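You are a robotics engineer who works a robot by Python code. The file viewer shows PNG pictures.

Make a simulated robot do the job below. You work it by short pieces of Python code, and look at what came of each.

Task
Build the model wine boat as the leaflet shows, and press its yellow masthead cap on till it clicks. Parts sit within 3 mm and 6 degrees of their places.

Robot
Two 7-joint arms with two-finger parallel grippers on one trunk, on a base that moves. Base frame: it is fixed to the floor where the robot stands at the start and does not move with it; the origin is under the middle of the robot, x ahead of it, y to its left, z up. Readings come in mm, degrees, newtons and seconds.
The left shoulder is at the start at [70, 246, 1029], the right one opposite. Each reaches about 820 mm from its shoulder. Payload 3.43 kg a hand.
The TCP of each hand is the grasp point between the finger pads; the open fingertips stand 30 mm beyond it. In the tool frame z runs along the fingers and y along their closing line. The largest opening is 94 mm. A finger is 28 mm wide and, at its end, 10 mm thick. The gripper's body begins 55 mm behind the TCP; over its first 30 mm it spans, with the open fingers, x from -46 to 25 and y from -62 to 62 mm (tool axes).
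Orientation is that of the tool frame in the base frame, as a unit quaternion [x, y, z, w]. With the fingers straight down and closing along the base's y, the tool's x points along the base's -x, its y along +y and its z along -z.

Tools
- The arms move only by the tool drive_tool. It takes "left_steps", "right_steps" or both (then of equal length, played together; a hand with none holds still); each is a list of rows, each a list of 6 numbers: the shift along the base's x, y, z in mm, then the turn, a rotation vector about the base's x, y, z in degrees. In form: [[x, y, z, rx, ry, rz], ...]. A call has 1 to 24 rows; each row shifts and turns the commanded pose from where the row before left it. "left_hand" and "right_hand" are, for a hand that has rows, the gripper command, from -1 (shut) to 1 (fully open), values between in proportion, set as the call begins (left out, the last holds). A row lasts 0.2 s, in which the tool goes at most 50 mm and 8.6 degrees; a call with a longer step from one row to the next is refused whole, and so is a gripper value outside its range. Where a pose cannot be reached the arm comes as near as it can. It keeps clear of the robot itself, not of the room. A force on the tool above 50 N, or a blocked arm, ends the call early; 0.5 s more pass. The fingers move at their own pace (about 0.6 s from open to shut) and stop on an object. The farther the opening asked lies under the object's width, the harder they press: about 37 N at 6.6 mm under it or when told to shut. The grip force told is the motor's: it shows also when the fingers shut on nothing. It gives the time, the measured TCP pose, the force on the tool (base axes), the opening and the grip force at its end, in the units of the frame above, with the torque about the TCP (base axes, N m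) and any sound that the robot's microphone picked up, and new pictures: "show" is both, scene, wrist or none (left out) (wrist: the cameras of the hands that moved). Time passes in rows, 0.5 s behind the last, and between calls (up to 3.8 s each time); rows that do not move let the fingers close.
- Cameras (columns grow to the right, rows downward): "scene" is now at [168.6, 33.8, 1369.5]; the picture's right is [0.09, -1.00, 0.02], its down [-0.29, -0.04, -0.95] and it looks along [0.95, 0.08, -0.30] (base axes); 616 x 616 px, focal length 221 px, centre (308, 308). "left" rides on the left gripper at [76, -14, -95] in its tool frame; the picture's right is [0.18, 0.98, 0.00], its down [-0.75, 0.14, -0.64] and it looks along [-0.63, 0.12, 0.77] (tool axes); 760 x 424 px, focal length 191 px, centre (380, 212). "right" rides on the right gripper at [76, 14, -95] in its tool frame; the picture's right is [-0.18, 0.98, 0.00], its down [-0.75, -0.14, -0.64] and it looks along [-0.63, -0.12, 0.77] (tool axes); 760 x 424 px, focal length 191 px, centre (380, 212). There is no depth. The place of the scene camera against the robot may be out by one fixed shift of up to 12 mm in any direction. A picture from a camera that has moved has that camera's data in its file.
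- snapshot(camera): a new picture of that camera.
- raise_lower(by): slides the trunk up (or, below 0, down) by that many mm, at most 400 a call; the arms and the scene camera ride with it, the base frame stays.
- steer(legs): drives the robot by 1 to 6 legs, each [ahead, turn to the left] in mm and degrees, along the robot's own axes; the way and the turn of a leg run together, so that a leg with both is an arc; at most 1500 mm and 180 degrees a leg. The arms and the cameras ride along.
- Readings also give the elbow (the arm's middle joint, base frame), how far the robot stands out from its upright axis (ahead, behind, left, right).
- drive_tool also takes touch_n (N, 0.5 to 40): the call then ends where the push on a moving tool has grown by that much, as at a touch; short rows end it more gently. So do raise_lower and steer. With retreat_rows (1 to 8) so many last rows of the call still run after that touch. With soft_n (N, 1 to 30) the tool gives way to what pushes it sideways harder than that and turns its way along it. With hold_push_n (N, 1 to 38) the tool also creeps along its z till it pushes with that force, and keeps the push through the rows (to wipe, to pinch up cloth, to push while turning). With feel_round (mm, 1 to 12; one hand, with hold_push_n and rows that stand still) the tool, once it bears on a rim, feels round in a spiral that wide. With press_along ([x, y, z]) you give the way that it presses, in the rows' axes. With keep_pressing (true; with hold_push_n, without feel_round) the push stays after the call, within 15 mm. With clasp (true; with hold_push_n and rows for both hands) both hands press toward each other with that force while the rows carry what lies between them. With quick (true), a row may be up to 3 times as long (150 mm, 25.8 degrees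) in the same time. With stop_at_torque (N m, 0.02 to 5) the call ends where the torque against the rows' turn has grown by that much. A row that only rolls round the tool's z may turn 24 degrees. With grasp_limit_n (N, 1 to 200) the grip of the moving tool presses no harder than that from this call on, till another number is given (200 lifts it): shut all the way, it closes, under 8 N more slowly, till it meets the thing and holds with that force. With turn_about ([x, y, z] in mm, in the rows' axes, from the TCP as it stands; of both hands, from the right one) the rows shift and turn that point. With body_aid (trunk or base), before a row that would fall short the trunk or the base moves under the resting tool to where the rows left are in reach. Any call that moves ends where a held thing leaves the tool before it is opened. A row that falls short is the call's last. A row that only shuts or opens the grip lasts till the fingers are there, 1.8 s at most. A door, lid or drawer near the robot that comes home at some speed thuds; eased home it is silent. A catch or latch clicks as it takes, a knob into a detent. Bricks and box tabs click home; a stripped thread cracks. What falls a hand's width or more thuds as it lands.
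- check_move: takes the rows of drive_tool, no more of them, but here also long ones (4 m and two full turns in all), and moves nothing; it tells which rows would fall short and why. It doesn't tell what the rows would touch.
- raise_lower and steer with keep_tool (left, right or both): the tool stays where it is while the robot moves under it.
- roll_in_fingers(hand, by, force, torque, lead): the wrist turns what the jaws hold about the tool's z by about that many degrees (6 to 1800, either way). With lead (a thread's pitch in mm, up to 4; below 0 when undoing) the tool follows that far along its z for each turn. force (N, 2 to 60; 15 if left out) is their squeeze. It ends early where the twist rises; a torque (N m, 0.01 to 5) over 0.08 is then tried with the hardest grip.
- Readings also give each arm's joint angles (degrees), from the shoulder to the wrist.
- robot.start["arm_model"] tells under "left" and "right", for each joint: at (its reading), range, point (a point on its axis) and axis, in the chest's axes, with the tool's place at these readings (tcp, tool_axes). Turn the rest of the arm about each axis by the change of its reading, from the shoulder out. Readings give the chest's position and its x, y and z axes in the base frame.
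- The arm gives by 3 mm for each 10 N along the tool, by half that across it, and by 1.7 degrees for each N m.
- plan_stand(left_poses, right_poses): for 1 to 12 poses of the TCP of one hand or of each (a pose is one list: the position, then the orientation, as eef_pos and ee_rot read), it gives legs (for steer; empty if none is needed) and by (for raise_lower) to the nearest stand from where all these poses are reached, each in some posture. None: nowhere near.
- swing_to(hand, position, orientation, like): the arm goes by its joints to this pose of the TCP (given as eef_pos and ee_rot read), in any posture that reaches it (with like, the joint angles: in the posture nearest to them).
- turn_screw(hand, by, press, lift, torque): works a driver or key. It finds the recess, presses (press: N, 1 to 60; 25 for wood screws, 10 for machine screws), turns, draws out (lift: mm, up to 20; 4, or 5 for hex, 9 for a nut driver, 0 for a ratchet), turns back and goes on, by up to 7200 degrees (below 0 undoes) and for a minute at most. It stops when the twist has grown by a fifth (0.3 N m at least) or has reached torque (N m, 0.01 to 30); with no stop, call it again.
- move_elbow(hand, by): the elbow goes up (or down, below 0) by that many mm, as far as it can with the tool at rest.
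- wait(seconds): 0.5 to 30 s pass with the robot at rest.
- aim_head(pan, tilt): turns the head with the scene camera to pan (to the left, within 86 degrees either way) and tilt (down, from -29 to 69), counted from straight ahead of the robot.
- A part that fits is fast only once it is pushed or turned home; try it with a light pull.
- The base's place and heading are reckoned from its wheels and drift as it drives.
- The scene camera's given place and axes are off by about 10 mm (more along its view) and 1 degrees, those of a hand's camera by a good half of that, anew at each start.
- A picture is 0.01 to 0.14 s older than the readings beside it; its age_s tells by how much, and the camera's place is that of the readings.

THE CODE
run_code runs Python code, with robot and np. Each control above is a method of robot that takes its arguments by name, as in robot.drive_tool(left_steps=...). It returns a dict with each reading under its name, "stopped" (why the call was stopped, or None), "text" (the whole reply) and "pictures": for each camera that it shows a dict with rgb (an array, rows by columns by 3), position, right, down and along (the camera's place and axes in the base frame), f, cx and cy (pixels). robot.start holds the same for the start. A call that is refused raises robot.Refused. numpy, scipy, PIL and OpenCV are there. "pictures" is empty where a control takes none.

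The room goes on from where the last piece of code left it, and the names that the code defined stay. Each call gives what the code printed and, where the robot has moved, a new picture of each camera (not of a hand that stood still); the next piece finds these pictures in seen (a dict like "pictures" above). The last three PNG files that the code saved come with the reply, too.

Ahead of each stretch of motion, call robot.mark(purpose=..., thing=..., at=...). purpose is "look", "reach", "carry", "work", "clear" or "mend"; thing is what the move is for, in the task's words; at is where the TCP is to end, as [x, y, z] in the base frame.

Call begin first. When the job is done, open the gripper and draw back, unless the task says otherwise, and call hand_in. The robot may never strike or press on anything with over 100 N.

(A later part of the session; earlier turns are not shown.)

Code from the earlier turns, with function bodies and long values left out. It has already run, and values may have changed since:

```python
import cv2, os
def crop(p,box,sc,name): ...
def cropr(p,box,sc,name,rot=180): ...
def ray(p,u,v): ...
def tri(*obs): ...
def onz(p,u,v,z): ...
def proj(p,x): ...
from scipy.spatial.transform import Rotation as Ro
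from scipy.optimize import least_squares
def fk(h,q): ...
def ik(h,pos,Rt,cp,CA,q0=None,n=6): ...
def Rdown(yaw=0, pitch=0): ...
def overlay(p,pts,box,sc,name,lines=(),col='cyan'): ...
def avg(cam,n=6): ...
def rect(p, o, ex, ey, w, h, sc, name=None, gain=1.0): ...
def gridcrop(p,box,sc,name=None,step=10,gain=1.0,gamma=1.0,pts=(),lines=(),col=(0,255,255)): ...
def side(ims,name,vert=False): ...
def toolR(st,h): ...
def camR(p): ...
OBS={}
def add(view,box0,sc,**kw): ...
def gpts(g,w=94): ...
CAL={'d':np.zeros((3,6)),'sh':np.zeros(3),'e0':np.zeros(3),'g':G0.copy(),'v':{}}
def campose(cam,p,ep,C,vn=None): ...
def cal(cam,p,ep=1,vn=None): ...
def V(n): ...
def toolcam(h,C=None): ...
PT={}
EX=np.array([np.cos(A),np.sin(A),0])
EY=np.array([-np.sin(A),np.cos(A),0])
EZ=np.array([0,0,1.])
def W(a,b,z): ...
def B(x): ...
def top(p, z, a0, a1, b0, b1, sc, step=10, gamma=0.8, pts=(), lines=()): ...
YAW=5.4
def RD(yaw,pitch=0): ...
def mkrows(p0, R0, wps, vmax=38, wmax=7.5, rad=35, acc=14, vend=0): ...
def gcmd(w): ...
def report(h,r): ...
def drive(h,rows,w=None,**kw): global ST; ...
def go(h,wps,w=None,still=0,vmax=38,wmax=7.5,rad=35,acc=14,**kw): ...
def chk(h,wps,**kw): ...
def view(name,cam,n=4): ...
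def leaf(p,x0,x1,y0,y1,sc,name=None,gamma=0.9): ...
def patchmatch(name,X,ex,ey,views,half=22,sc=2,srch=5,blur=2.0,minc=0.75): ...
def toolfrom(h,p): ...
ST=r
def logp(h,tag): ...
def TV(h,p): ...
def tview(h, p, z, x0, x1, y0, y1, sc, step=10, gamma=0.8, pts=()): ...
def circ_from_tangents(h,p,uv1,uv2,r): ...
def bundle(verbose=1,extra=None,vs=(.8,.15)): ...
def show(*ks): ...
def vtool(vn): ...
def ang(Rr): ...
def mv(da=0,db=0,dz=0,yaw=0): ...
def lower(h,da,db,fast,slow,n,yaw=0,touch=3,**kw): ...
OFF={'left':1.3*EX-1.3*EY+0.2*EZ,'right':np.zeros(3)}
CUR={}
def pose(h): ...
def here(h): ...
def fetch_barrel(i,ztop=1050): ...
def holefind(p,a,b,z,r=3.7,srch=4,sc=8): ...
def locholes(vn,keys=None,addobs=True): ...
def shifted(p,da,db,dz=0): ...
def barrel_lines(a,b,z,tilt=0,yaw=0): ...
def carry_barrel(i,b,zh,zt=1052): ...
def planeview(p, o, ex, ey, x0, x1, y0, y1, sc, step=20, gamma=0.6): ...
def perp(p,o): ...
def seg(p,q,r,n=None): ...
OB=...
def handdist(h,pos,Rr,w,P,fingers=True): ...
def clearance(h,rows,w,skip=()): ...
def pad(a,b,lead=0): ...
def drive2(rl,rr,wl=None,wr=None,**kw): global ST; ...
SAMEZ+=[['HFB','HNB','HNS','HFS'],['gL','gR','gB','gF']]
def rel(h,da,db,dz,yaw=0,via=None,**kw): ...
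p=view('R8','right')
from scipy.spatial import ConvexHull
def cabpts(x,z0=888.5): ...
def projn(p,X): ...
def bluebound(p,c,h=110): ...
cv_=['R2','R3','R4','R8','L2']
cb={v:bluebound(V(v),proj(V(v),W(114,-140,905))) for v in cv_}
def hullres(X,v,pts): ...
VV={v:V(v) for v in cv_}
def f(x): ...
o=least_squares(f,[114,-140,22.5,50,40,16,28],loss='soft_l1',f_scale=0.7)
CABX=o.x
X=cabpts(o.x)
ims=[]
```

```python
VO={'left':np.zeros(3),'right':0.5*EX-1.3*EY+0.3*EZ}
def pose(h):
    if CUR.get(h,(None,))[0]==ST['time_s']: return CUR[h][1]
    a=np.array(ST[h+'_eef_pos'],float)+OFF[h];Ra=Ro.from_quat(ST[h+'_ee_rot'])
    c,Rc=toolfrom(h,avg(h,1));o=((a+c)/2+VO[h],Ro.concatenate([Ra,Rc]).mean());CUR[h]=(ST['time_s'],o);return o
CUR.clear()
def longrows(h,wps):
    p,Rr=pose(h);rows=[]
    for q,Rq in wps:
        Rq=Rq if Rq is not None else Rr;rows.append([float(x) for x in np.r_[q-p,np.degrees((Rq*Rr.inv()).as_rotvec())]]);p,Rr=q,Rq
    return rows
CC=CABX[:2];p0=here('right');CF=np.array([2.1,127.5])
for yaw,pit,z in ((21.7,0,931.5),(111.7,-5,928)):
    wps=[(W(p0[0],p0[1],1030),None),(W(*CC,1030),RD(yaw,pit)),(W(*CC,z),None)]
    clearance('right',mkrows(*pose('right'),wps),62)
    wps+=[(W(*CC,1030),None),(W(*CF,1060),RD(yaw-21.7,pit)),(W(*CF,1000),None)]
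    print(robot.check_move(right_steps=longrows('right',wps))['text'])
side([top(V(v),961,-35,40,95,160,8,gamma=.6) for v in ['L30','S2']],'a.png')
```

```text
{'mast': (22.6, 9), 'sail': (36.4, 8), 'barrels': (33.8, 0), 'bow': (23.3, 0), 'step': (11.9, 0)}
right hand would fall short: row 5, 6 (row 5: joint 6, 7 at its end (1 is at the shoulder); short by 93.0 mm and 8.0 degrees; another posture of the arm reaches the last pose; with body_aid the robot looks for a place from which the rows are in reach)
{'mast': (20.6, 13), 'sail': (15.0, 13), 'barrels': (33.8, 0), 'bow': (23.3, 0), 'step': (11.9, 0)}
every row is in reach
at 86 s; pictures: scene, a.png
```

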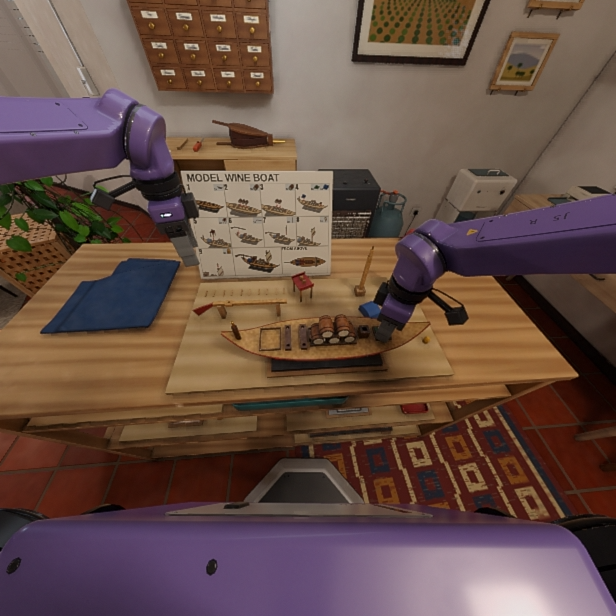

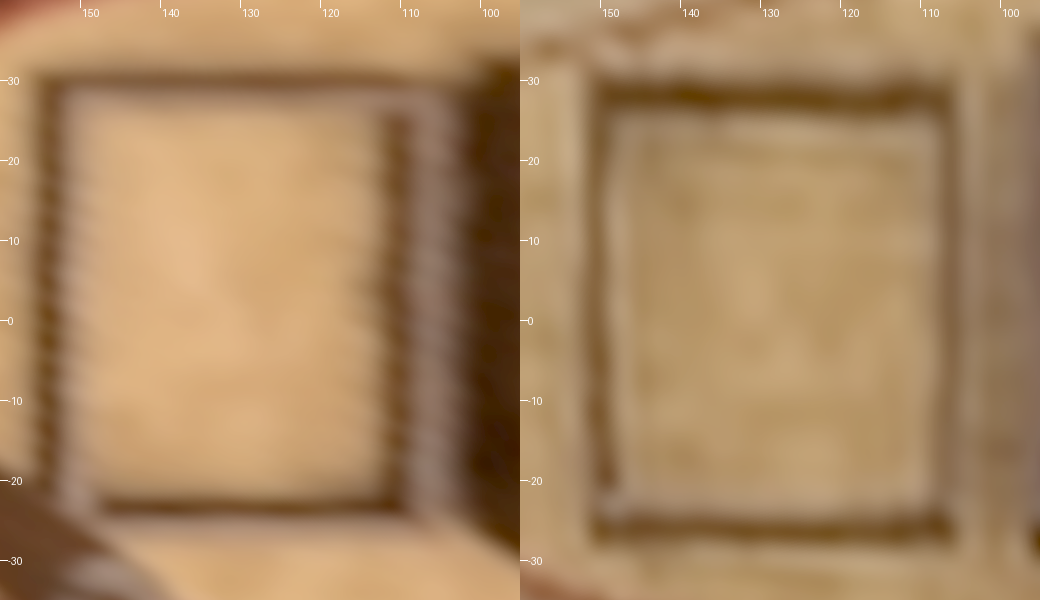

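```python
Rc=RD(111.7,-5);TC=W(*CC,898)-Rc.apply([0,0,30])
wps=[(W(p0[0],p0[1],1035),None),(TC+[0,0,100]-8*EX,Rc),(TC+[0,0,45],None)]
rows=mkrows(*pose('right'),wps,vmax=38,rad=25);clearance('right',rows,64)
robot.mark(purpose="reach",thing="blue cabin",at=TC.tolist())
r=drive('right',rows,w=64)
p=view('R9','right')
side([gridcrop(p,(300,90,450,240),5,None,10,gamma=0.7,pts=cabpts(CABX)),top(p,908.5,75,150,-175,-100,8)],'a.png')
print(B(TC))
```

```text
{'mast': (20.8, 12), 'barrels': (33.5, 0), 'bow': (23.3, 0), 'step': (12.1, 0)}
right t 89.5 stop None B [ 110.4 -135.3  972.1] yaw 111.7 tilt [ 1.8 -5. ] w 64.4 gf 0.0 F [-0.2, -0.4, -0.1] T [0.03, 0.0, -0.01] q [135.9, 22.0, 33.3, 96.4, 110.8, 70.9, 85.7]
    right joints allow a turn about the tool's z of: [90.0, -260.0]
[ 111.7 -135.9  927.9]
at 90 s; pictures: scene, right, a.png
```

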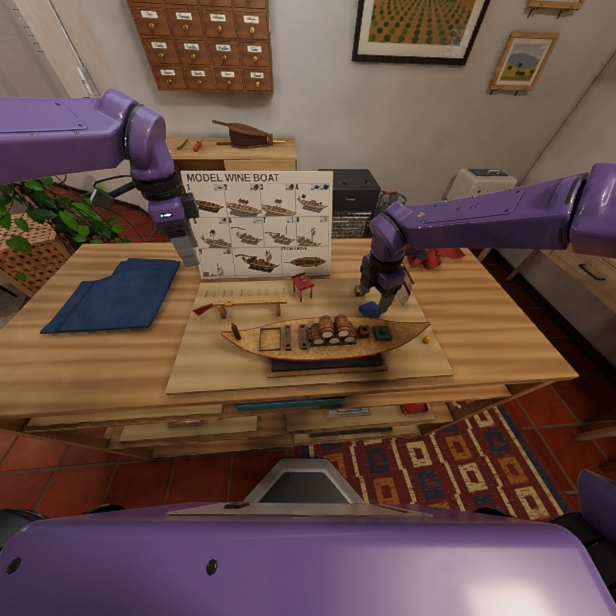

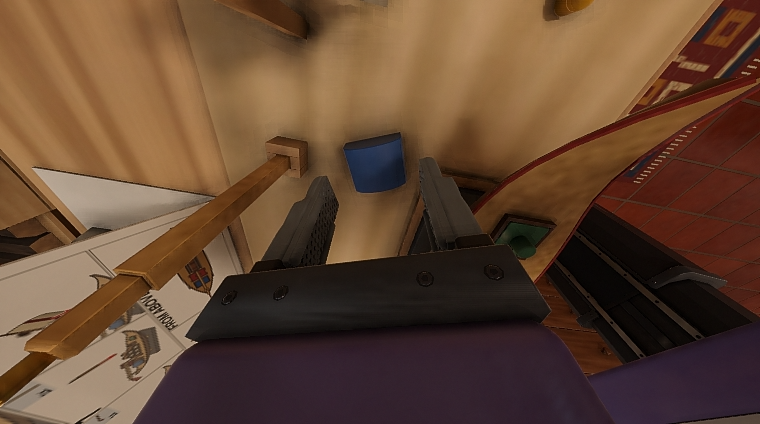

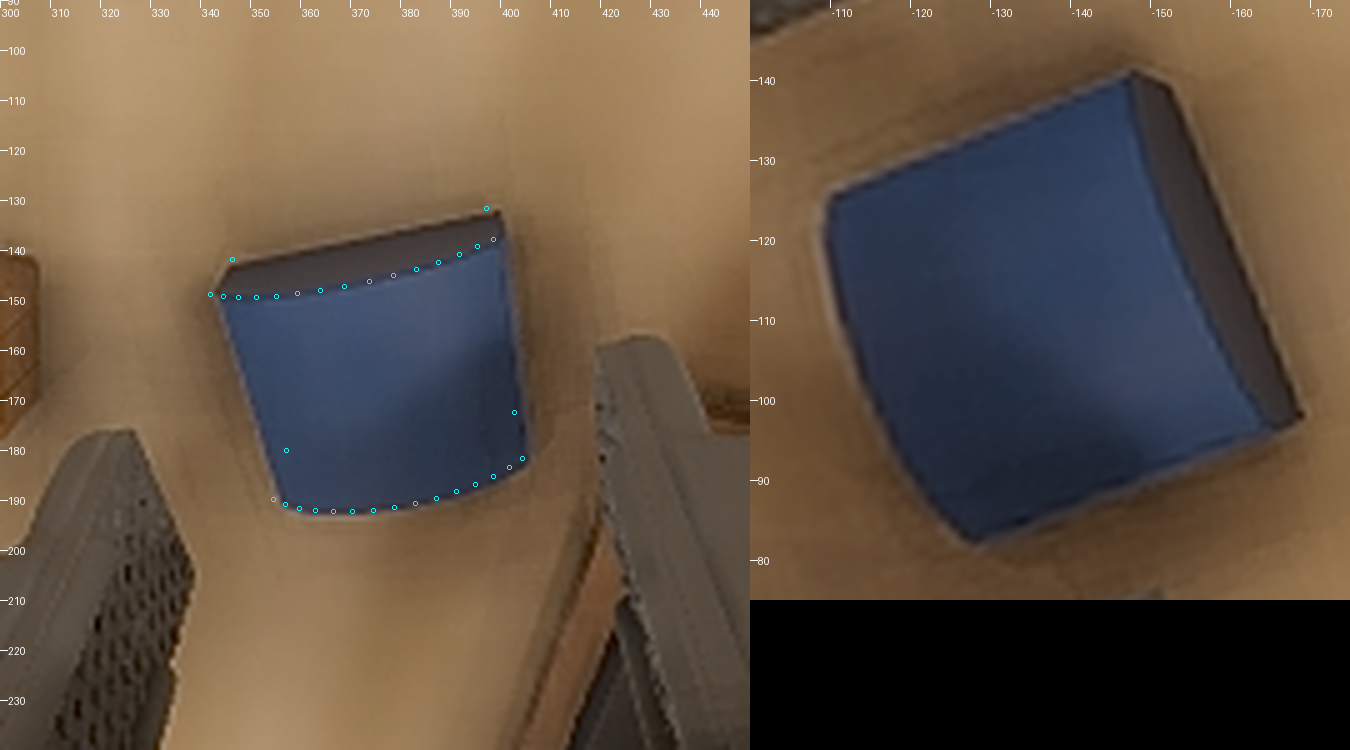

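```python
c1,c2=onz(p,346,143,888.7),onz(p,400.2,132,888.7);print(B(c1),B(c2),np.linalg.norm(c1-c2))
ex=(c2-c1)/np.linalg.norm(c2-c1);print(np.degrees(np.arctan2(-ex@EY,-ex@EX)))
cm=(c1+c2)/2
side([planeview(p,cm,ex,EZ,-32,32,-5,40,10,step=5)],'a.png')
p8=V('R8');Rk=Ro.from_euler('z',21.7,degrees=True);ea,eb=Rk.apply(EX),Rk.apply(EY)
side([planeview(p8,W(*CC,888.7)-25*ea,-eb,EZ,-28,28,-5,40,10,step=5),planeview(V('L2'),W(*CC,888.7)+20*eb,-ea,EZ,-32,32,-5,40,10,step=5)],'b.png')
gridcrop(p,(480,195,570,275),8,'c.png',10,gamma=0.6)
```

```text
[ 142.  -146.7  888.7] [  95.5 -165.5  888.7] 50.22718387487002
21.981320500104395
at 90 s; pictures: a.png, b.png, c.png
```

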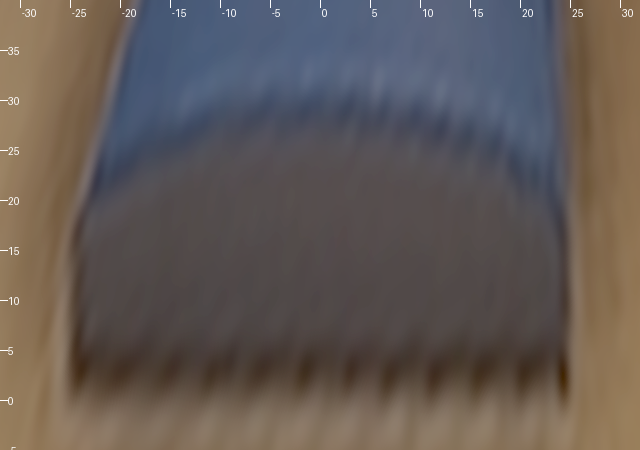

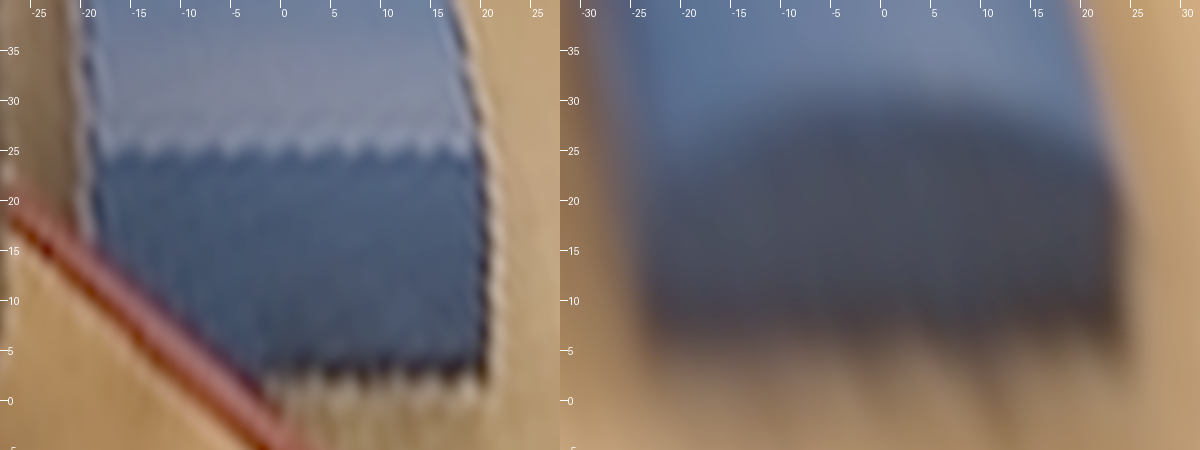

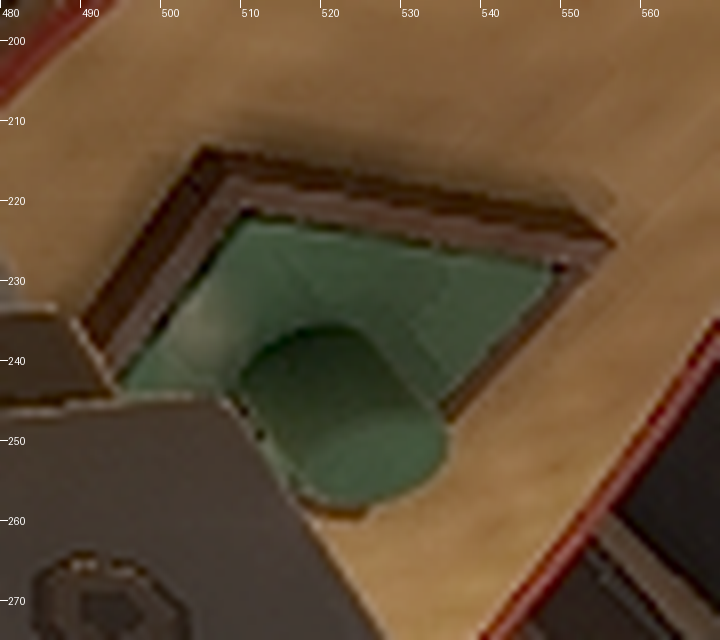

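```python
cc=cm+20*Ro.from_euler('z',22,degrees=True).apply(EY);tp,tR=vtool('R9')
d=cc+[0,0,8.3]-tR.apply([0,0,30])-tp;print(B(cc),B(tp),d)
rows=rel('right',d@EX,d@EY,d[2],yaw=0.3,vmax=18,acc=7);clearance('right',rows,64)
r=drive('right',rows)
r=drive('right',[[0]*6],w=45)
p=view('R10','right')
gridcrop(p,(310,130,440,240),8,'a.png',10,gamma=0.55)
```

```text
[ 111.3 -137.6  888.7] [ 109.6 -135.   971.8] [  0.66   0.05 -44.89]
{'mast': (21.2, 4), 'sail': (15.0, 4), 'step': (40.3, 4)}
right t 90.9 stop None B [ 111.5 -136.7  927.8] yaw 111.7 tilt [ 1.9 -4.9] w 64.4 gf 0.1 F [1.7, 1.1, 0.5] T [0.01, 0.0, -0.01] q [130.7, 21.3, 32.6, 96.2, 109.1, 65.4, 89.8]
    right joints allow a turn about the tool's z of: [100.0, -260.0]
right t 91.9 stop None B [ 111.5 -137.1  927.4] yaw 111.9 tilt [ 1.9 -4.8] w 49.0 gf 21.6 F [0.1, -0.3, -0.1] T [0.02, 0.02, 0.01] q [130.6, 21.5, 32.7, 96.2, 109.1, 65.3, 89.5]
    left_mean force: [0.16, 0.1, -0.19]
    right_mean force: [-0.05, 0.08, -0.14]
    right joints allow a turn about the tool's z of: [100.0, -260.0]
at 92 s; pictures: scene, right, a.png
```

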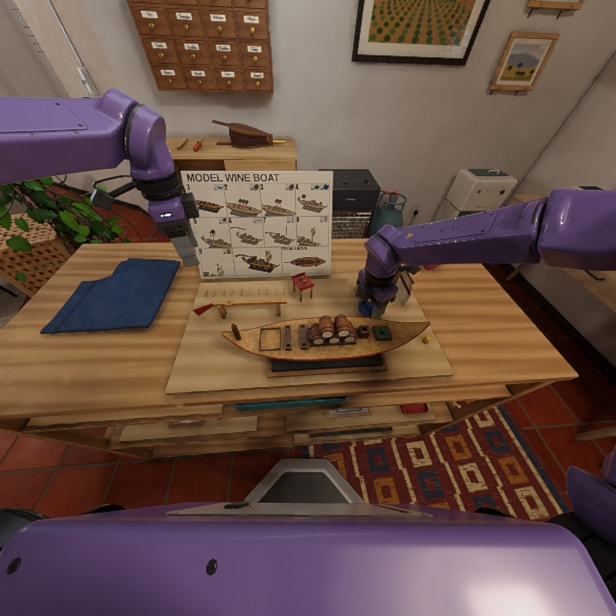

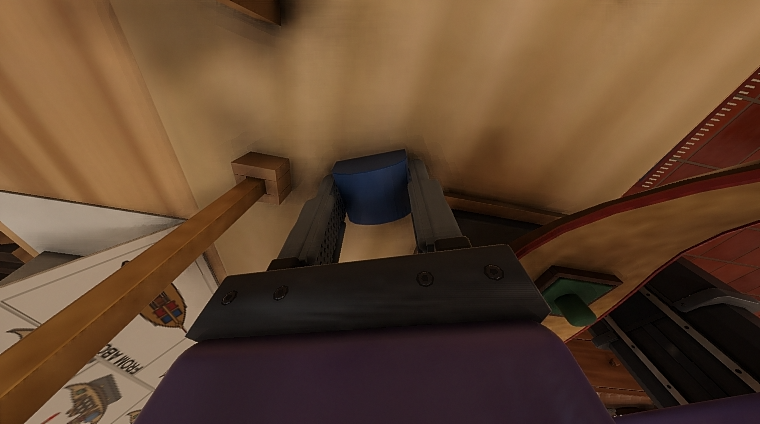

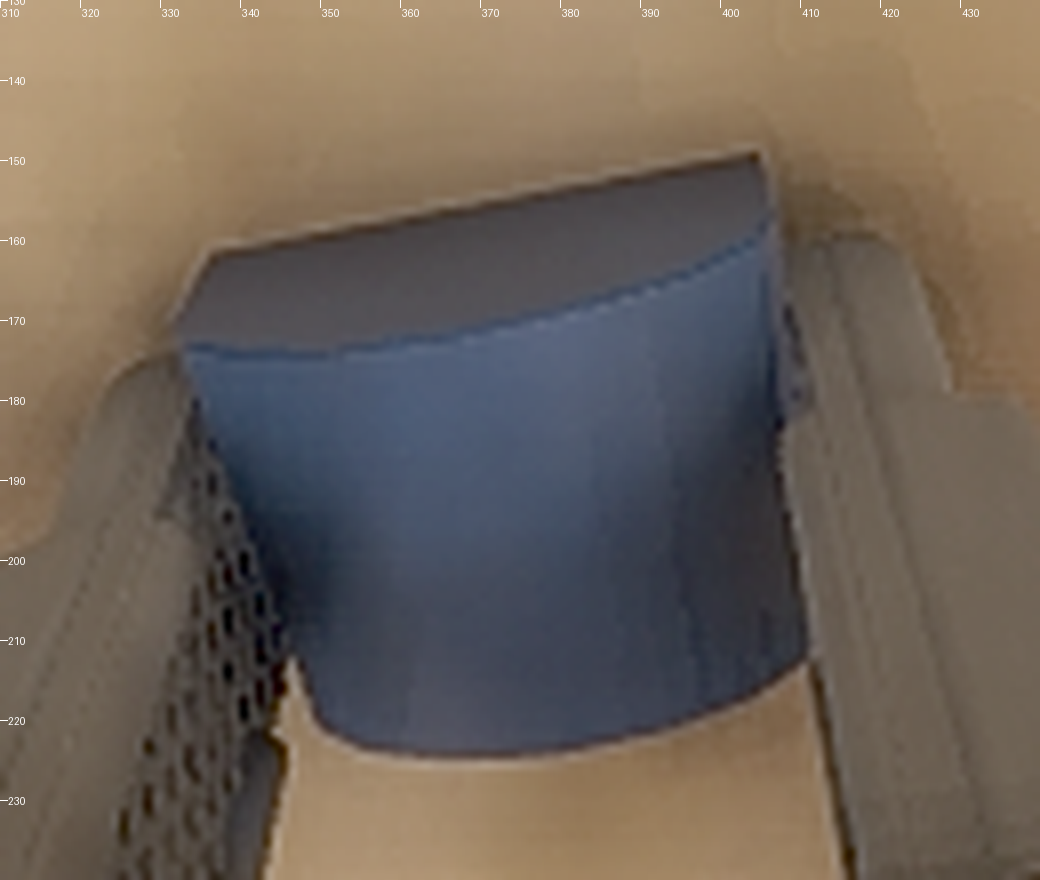

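```python
tp,tR=vtool('R10');c1,c2=onz(p,336.5,161.8,888.7),onz(p,405.2,149,888.7);print(np.linalg.norm(c1-c2))
CABT=np.array([tR.inv().apply(c-tp) for c in (c1,c2)]);print(CABT)
ex=(c1-c2)/np.linalg.norm(c2-c1);cyaw=np.degrees(np.arctan2(ex@EY,ex@EX));print(cyaw)
CABC=tR.inv().apply((c1+c2)/2+20*np.cross(EZ,ex)-tp);print(CABC)
Rt=Ro.from_euler('z',-cyaw,degrees=True)*tR;CF=np.array([2.0,127.8]);TT=W(*CF,957.5)-Rt.apply(CABC);print(B(TT),ang(Rt))
p0=here('right')
wps=[(W(p0[0],p0[1],985),None),(W(60,-90,1072),None),(W(B(TT)[0],B(TT)[1]-15,1075),Rt),(TT+[0,0,40],None),(TT+[0,0,16],None)]
rows=mkrows(*pose('right'),wps,vmax=38,rad=25)+[mv(0,0,-4),mv(0,0,-2)];clearance('right',rows,49);print(len(rows),robot.check_move(right_steps=rows)['text'])
robot.mark(purpose="carry",thing="blue cabin to its frame",at=TT.tolist())
r=drive('right',rows)
p=view('R11','right');t=locholes('R11');d=t-B(vtool('R11')[0]);q=shifted(p,d[0],d[1])
tp,tR=vtool('R11');tp=tp+d[0]*EX+d[1]*EY;print('cabin centre',B(tp+tR.apply(CABC)),[B(tp+tR.apply(c)) for c in CABT])
side([top(q,961.5,-35,40,45,135,8,gamma=.55,step=5),gridcrop(p,(310,110,440,240),5,None,10,gamma=0.55)],'a.png')
```

```text
50.1812714067709
[[ 18.2  -25.39  39.3 ]
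 [ 18.16  24.79  39.32]]
21.87993467770904
[-1.74 -0.32 37.47]
[  1.7 129.5 995. ] [90.  -0.  -5.3]
{'mast': (21.3, 0), 'sail': (19.3, 0), 'post': (24.7, 15), 'barrels': (27.0, 7), 'stern': (40.6, 15), 'step': (42.3, 0)}
16 every row is in reach
right t 95.5 stop None B [   2.5  131.5 1005.6] yaw 90.2 tilt [-0. -5.] w 49.0 gf 21.4 F [0.6, -0.2, -0.9] T [0.01, -0.01, -0.03] q [142.1, -9.1, 53.2, 92.2, 128.0, 74.9, 129.7]
    right joints allow a turn about the tool's z of: [40.0, -310.0]
   HFB [23.5 58.8] 4.54
   HNB [-22.2  58.8] 3.22
   HFS [23.5 92.6] 3.67
   HNS [-22.   92.9] 3.09
true tool [   2.6  129.1 1004.4] [90.2  0.  -5.1]
cabin centre [  2.9 127.5 966.9] [array([ 28.1, 107.6, 966.9]), array([-22.1, 107.5, 966.9])]
at 96 s; pictures: scene, right, a.png
```

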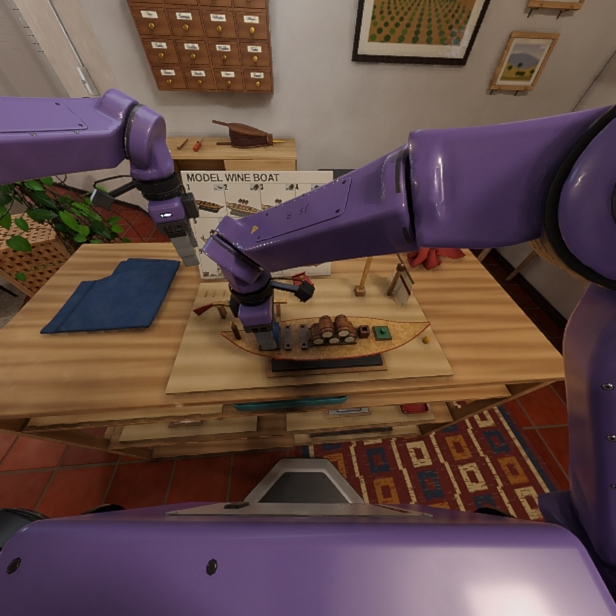

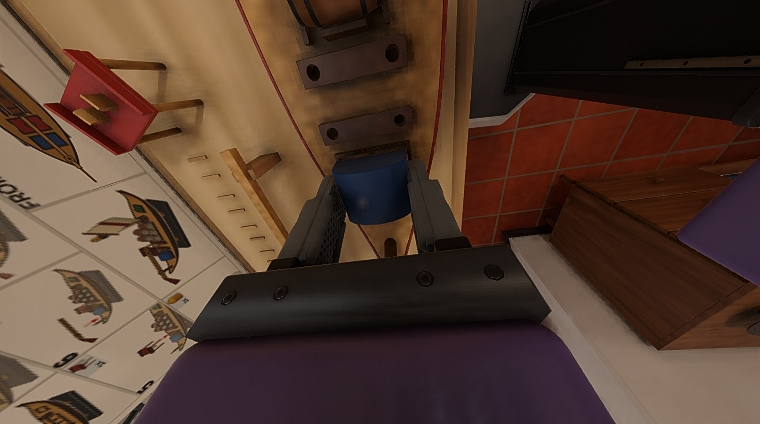

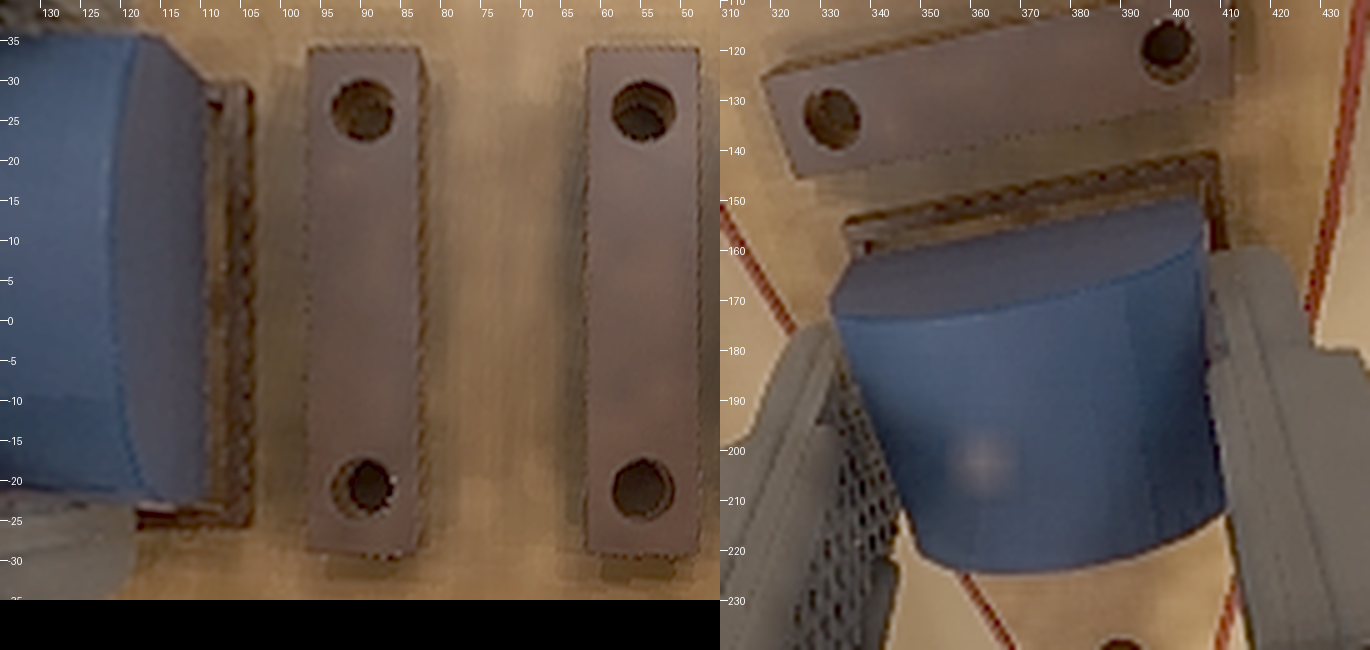

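```python
def cabcheck(vn):
    p=view(vn,'right');t=locholes(vn,addobs=False);d=t-B(vtool(vn)[0]);q=shifted(p,d[0],d[1])
    tp,tR=vtool(vn);tp=tp+d[0]*EX+d[1]*EY;print('cabin centre',B(tp+tR.apply(CABC)))
    side([top(q,961.5,-35,40,85,135,8,gamma=.55,step=5),gridcrop(p,(310,130,440,240),6,None,10,gamma=0.55)],'a.png')
r=drive('right',[mv(-0.6,0.6,-1.2)]+[mv(0,0,-1.3)]*9,touch_n=2.5)
cabcheck('R12')
```

```text
right t 97.9 stop stopped in row 10 (right hand): the force on the tool changed by as much as was asked; the commanded pose now lies on the row's line, as far along as the tool got B [  1.2 131.7 995.7] yaw 90.2 tilt [-0. -5.] w 49.0 gf 21.3 F [1.1, -0.5, -0.5] T [-0.01, 0.01, -0.06] q [141.3, -9.6, 53.0, 92.7, 127.8, 73.4, 131.0]
    right joints allow a turn about the tool's z of: [40.0, -310.0]
    stopped in row 10 (right hand): the force on the tool changed by as much as was asked; the commanded pose now lies on the row's line, as far along as the tool got
   HFB [23.4 57.2] 4.57
   HNB [-22.4  57.2] 3.24
   HFS [23.5 90.9] 4.05
   HNS [-22.2  91.3] 2.95
true tool [  1.4 130.4 994.6] [90.2 -0.  -5.1]
cabin centre [  1.8 128.8 957.1]
at 98 s; pictures: scene, right, a.png
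```

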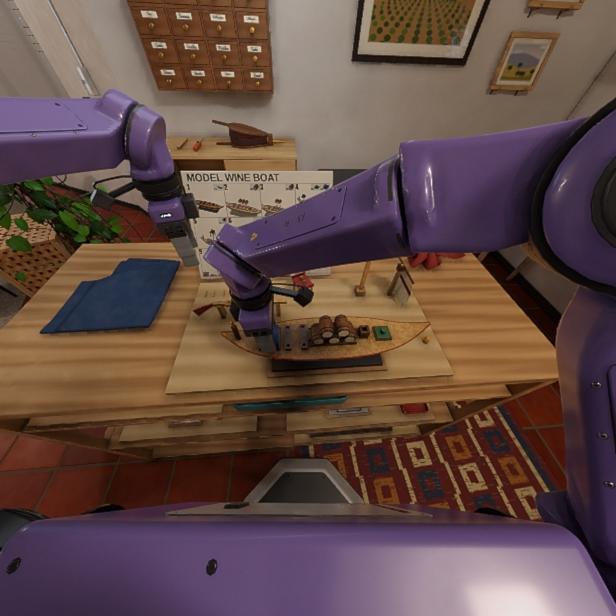

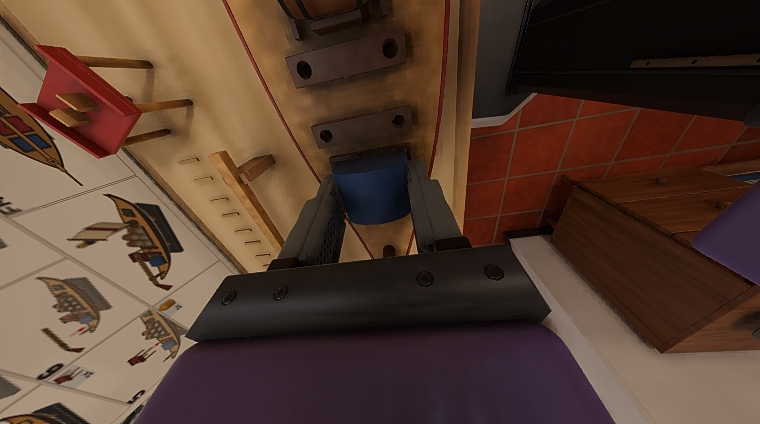

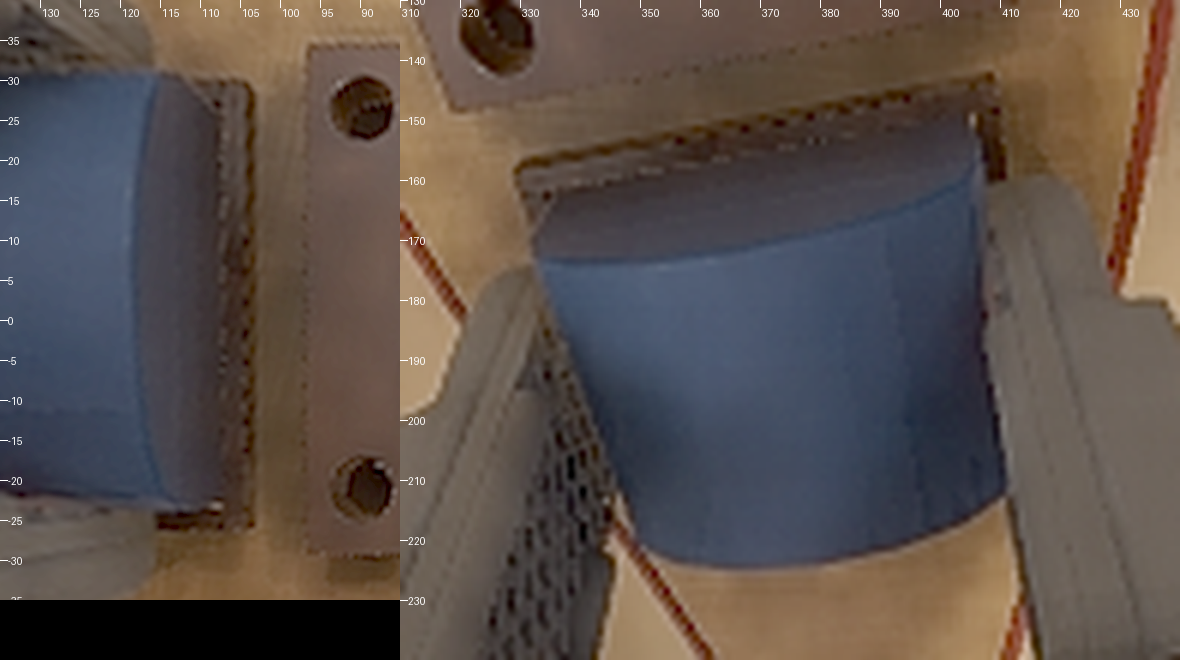

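```python
robot.mark(purpose="clear",thing="blue cabin",at=W(2,130,1060).tolist())
r=drive('right',[[0]*6],w=66)
p=view('R13','right');t=locholes('R13',addobs=False)
gridcrop(V('R11'),(35,35,215,165),7.5,'a.png',10,gamma=0.6)
gridcrop(V('L18'),(510,125,655,225),9,'b.png',10,gamma=0.7)
gridcrop(p,(310,130,440,240),6,'c.png',10,gamma=0.55)
```

```text
right t 98.5 stop None B [  2.6 132.5 994.8] yaw 90.3 tilt [-0.  -5.1] w 66.1 gf 0.1 F [-0.4, 0.6, -0.6] T [-0.02, 0.03, 0.0] q [141.2, -9.7, 52.9, 92.4, 127.8, 73.6, 130.7]
    left_mean force: [0.47, 0.03, 0.43]
    right_mean force: [0.19, -0.33, 0.05]
    right joints allow a turn about the tool's z of: [40.0, -310.0]
   HFB [23.9 57.9] 4.52
   HNB [-21.8  57.8] 3.08
   HFS [23.9 91.6] 3.92
   HNS [-21.8  91.8] 3.06
true tool [  2.5 130.6 994.1] [90.3  0.  -5.1]
at 99 s; pictures: scene, right, a.png, b.png, c.png
```

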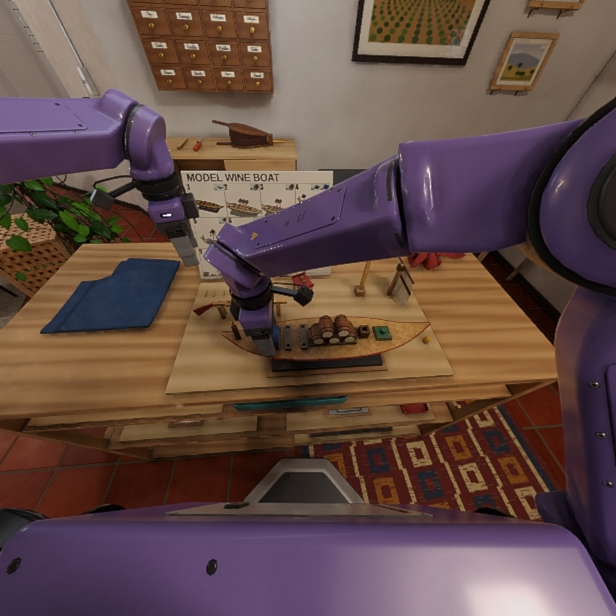

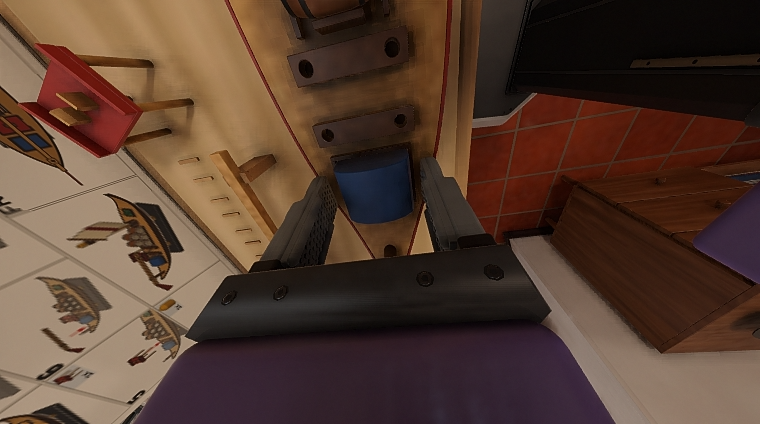

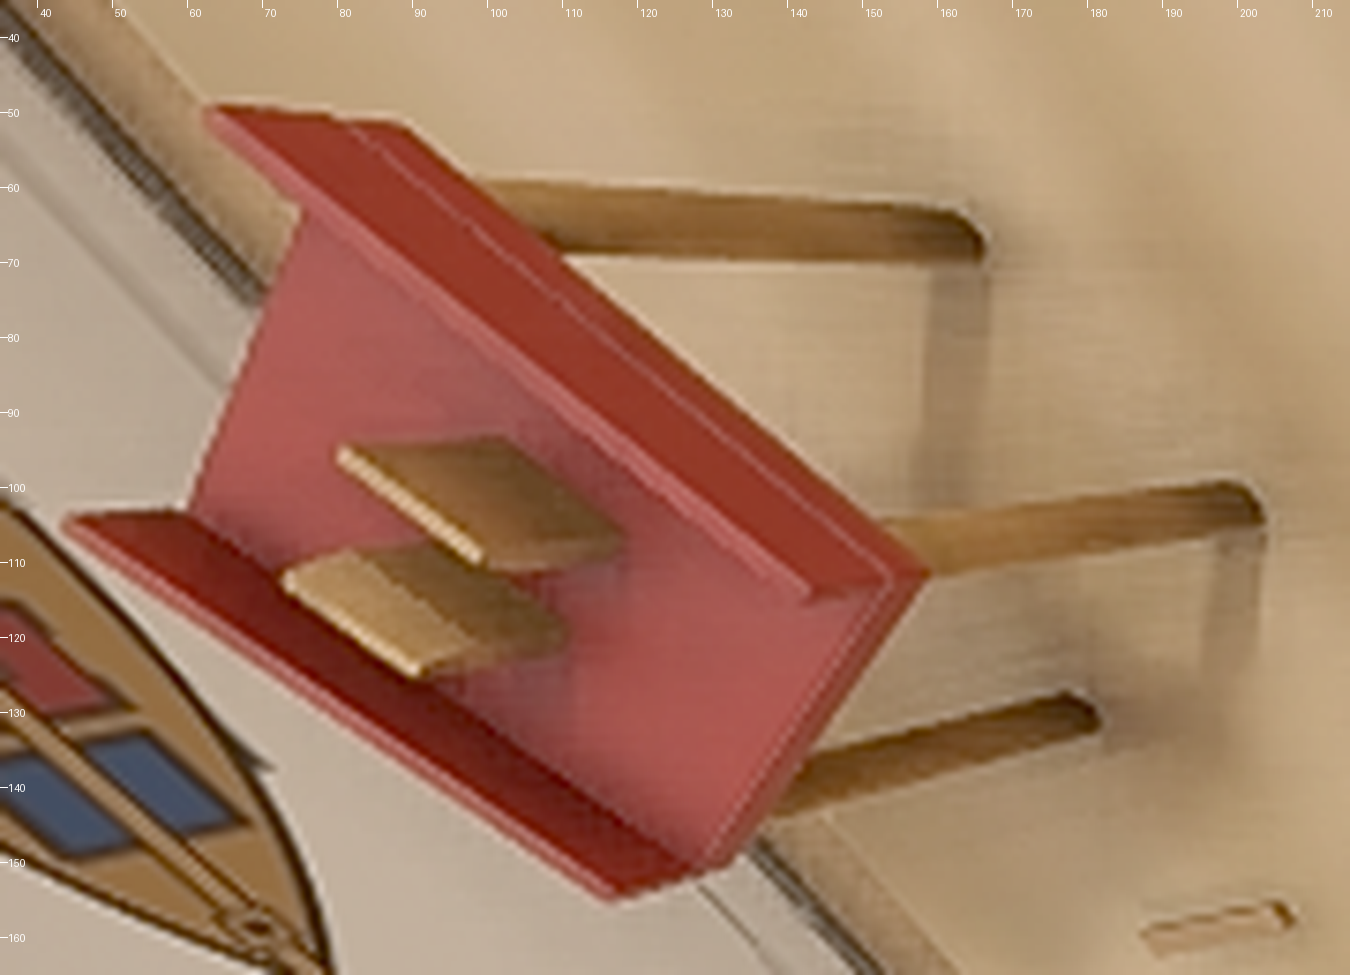

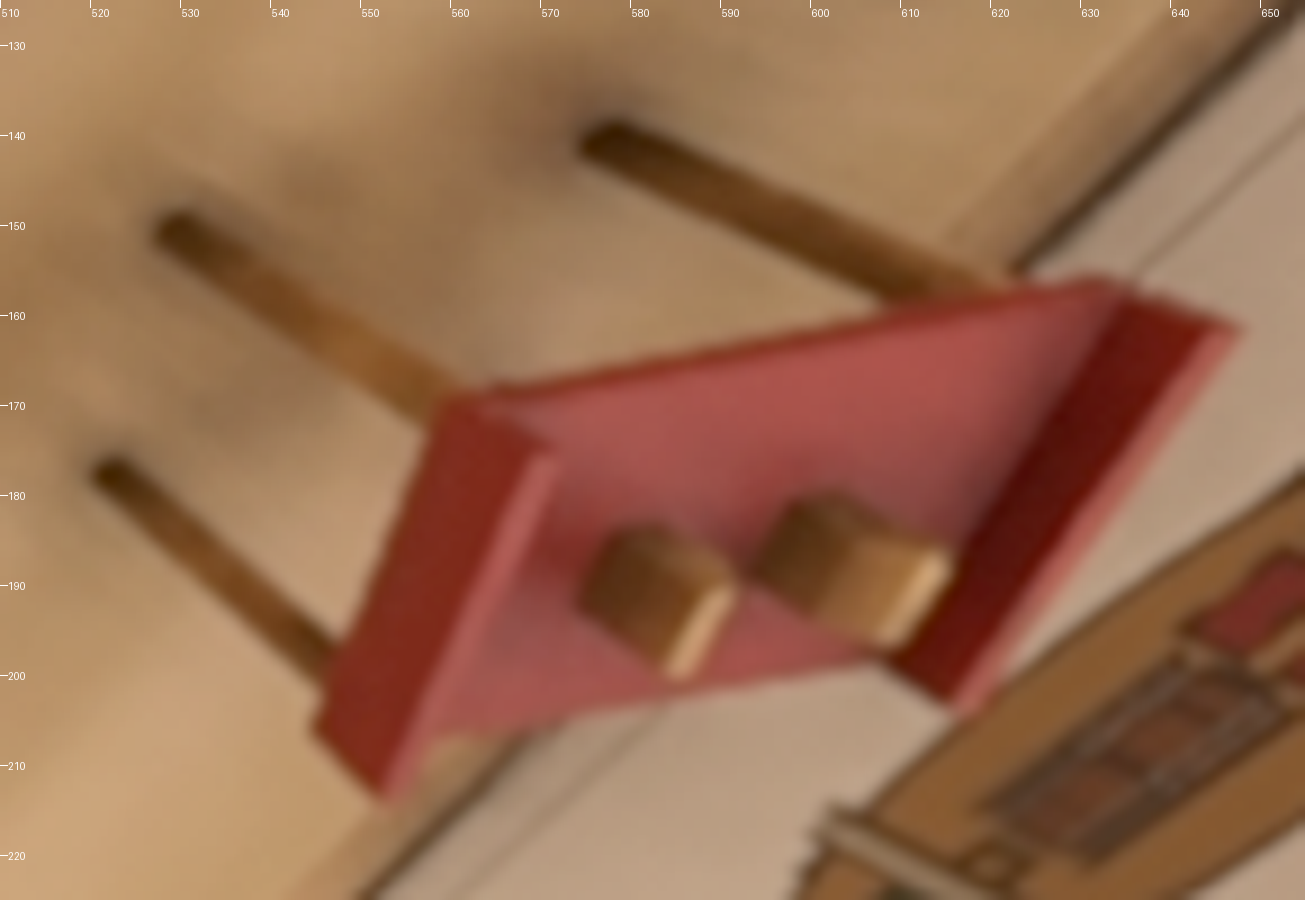

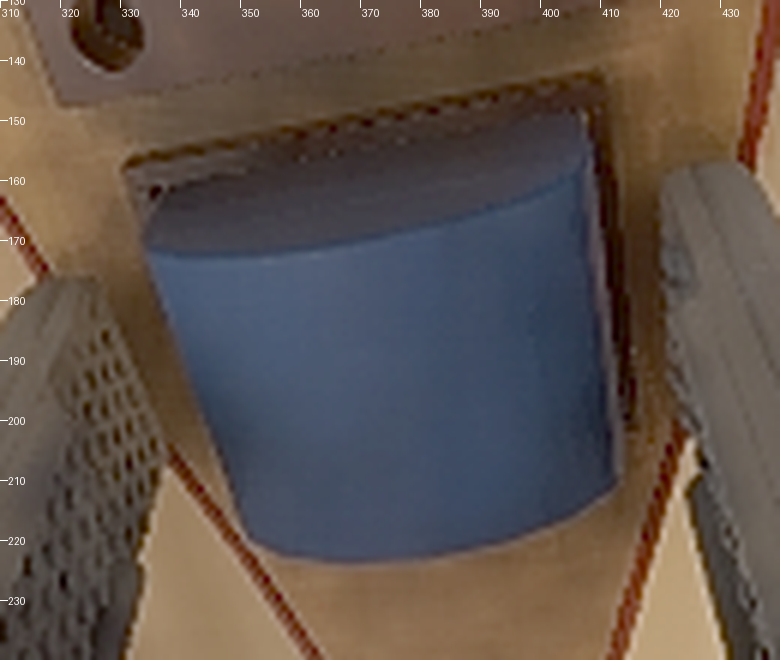

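```python
add('R11',(35,35),7.5,nlTB=(209,112),nlTS=(812,597),nlBB=(402,123),nlBS=(930,574),flTB=(65,521),flTS=(612,898),flBS=(732,865),footR=(968,238),footF=(1248,505),footL=(1083,712),npB=(343,455),npS=(480,560),fpB=(287,577),fpS=(417,672))
add('L18',(510,125),9,nlTS=(548,450),nlTB=(388,800),nlBS=(447,400),nlBB=(310,727),flTS=(1232,326),flTB=(960,712),flBS=(1103,275),footF=(172,230),footR=(108,473),footL=(600,140),npS=(720,588),npB=(678,673),fpS=(935,567),fpB=(890,640))
add('R2',(350,0),4.4,nlTS=(757,430),nlTB=(662,484),flTB=(699,565),flTS=(787,511))
add('S2',(185,235),10,nlTS=(1152,545),nlTB=(1288,493),flTS=(1068,418),flTB=(1197,372))
add('L2',(70,0),4,nlTB=(750,426),flTB=(813,523))
for v in ('L2','S2','R2','L6','L7'):
    for k in ('footF','footR','footL'): OBS[k].pop(v,None)
SAMEZ+=[['nlTB','nlTS','flTB','flTS'],['nlBB','nlBS','flBS'],['footF','footR','footL'],['npB','npS','fpB','fpS']]
bundle(0);print(CAL['d'],CAL['v']['R11'],CAL['v']['L18'])
ks=['nlTB','nlTS','flTB','flTS','nlBB','nlBS','flBS','footF','footR','footL','npB','npS','fpB','fpS'];show(*ks,'HFB','HNB','HFS','HNS')
pc=np.mean([PT[k] for k in ks[:4]],0);e=(PT['flTB']+PT['flTS']-PT['nlTB']-PT['nlTS']);e2=(PT['nlTS']+PT['flTS']-PT['nlTB']-PT['flTB'])
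y1=np.degrees(np.arctan2(e@EY,e@EX));y2=np.degrees(np.arctan2(-e2@EX,e2@EY));print(B(pc),y1,y2)
Rp=Ro.from_euler('z',YAW+y1,degrees=True)
for k in ks:print(k,Rp.inv().apply(PT[k]-[pc[0],pc[1],888.7]).round(1))
```

```text
[[ 3.44  5.61 11.85 -0.84  0.14 -0.63]
 [ 5.73 -5.82  5.93  0.29 -0.05  0.48]
 [ 4.83 -1.    5.35 -0.08 -0.63  0.13]] [ 1.02 -2.56  0.28 -0.07 -0.06  0.03] [ 0.34  0.08 -1.01 -0.04  0.15 -0.07]
nlTB [178.2  14.5 951.4]
nlTS [161.   54.5 951.3]
flTB [226.9  35.7 951.4]
flTS [209.2  75.6 951.7]
nlBB [176.5  14.9 940.3]
nlBS [159.5  54.2 940.5]
flBS [208.9  75.8 940.5]
footF [164.1  51.8 891.9]
footR [177.5  21.1 891.9]
footL [205.8  69.9 891.9]
npB [185.4  37.6 957.6]
npS [181.3  46.7 957.6]
fpB [201.7  44.6 957.6]
fpS [197.2  53.2 957.8]
HFB [ 24.6  55.8 967.2]
HNB [-21.4  55.7 967.2]
HFS [ 24.5  89.6 967.2]
HNS [-21.3  89.7 967.3]
[193.8  45.1 951.5] 23.519462791845815 23.556153908475988
nlTB [-26.5 -21.8  62.7]
nlTS [-26.3  21.8  62.6]
flTB [ 26.6 -21.8  62.7]
flTS [26.3 21.8 63. ]
nlBB [-27.9 -20.8  51.6]
nlBS [-27.8  22.   51.8]
flBS [26.1 22.1 51.8]
footF [-24.6  18.    3.2]
footR [-24.5 -15.5   3.2]
footL [20.9 17.9  3.2]
npB [-10.7  -3.5  68.9]
npS [-10.9   6.4  68.9]
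fpB [ 7.  -3.6 68.9]
fpS [ 6.4  6.  69.1]
at 99 s; pictures: none, as the robot has not moved
```

```python
HOLES={'HFB':(24.6,55.7),'HNB':(-21.4,55.7),'HFS':(24.6,89.7),'HNS':(-21.4,89.7)};ZH=967.2
def locholes(vn,keys=None,addobs=False):
    p=V(vn);ds=[]
    for k,(a,b) in HOLES.items():
        if keys and k not in keys: continue
        uv=proj(p,W(a,b,ZH))
        if not(8<uv[1]<410 and 8<uv[0]<750):continue
        c,q=holefind(p,a,b,ZH);print('  ',k,c.round(1),round(q,2));ds.append(np.array([a,b])-c)
        if addobs:OBS.setdefault(k,{})[vn]=tuple(proj(p,W(*c,ZH)))
    d=np.mean(ds,0);t=B(vtool(vn)[0]);t[:2]+=d;print('true tool',t.round(1),ang(vtool(vn)[1]));return t
OB['cabin']=np.vstack([seg(W(-10,b,973),W(14,b,973),15) for b in (122,134)])
VO['right']=0.7*EX-1.8*EY+0.0*EZ;CUR.clear()
PC=np.array([193.3,45.3]);p0=here('right')
wps=[(W(p0[0],p0[1]-3,1050),None),(W(*PC,1040),RD(113.5)),(W(*PC,967),None)]
rows=mkrows(*pose('right'),wps,vmax=38,rad=28,acc=12);clearance('right',rows,70,skip=('plat',));print(len(rows),robot.check_move(right_steps=rows)['text'])
robot.mark(purpose="reach",thing="red platform",at=W(*PC,967).tolist())
r=drive('right',rows,w=71)
p=view('R14','right')
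gridcrop(p,(300,105,450,235),8,'a.png',10,gamma=0.6,pts=[PT[k] for k in ks])
```

```text
{'post': (17.8, 0), 'stern': (43.9, 0), 'cabin': (7.2, 0)}
12 every row is in reach
right t 101.4 stop None B [193.6  45.  967.2] yaw 113.3 tilt [ 0.1 -0.1] w 71.0 gf 0.1 F [-1.1, 0.8, 0.1] T [0.04, -0.01, -0.01] q [115.6, -7.1, 43.3, 52.3, 118.5, 86.3, 76.4]
    right joints allow a turn about the tool's z of: [100.0, -250.0]
at 101 s; pictures: scene, right, a.png
```

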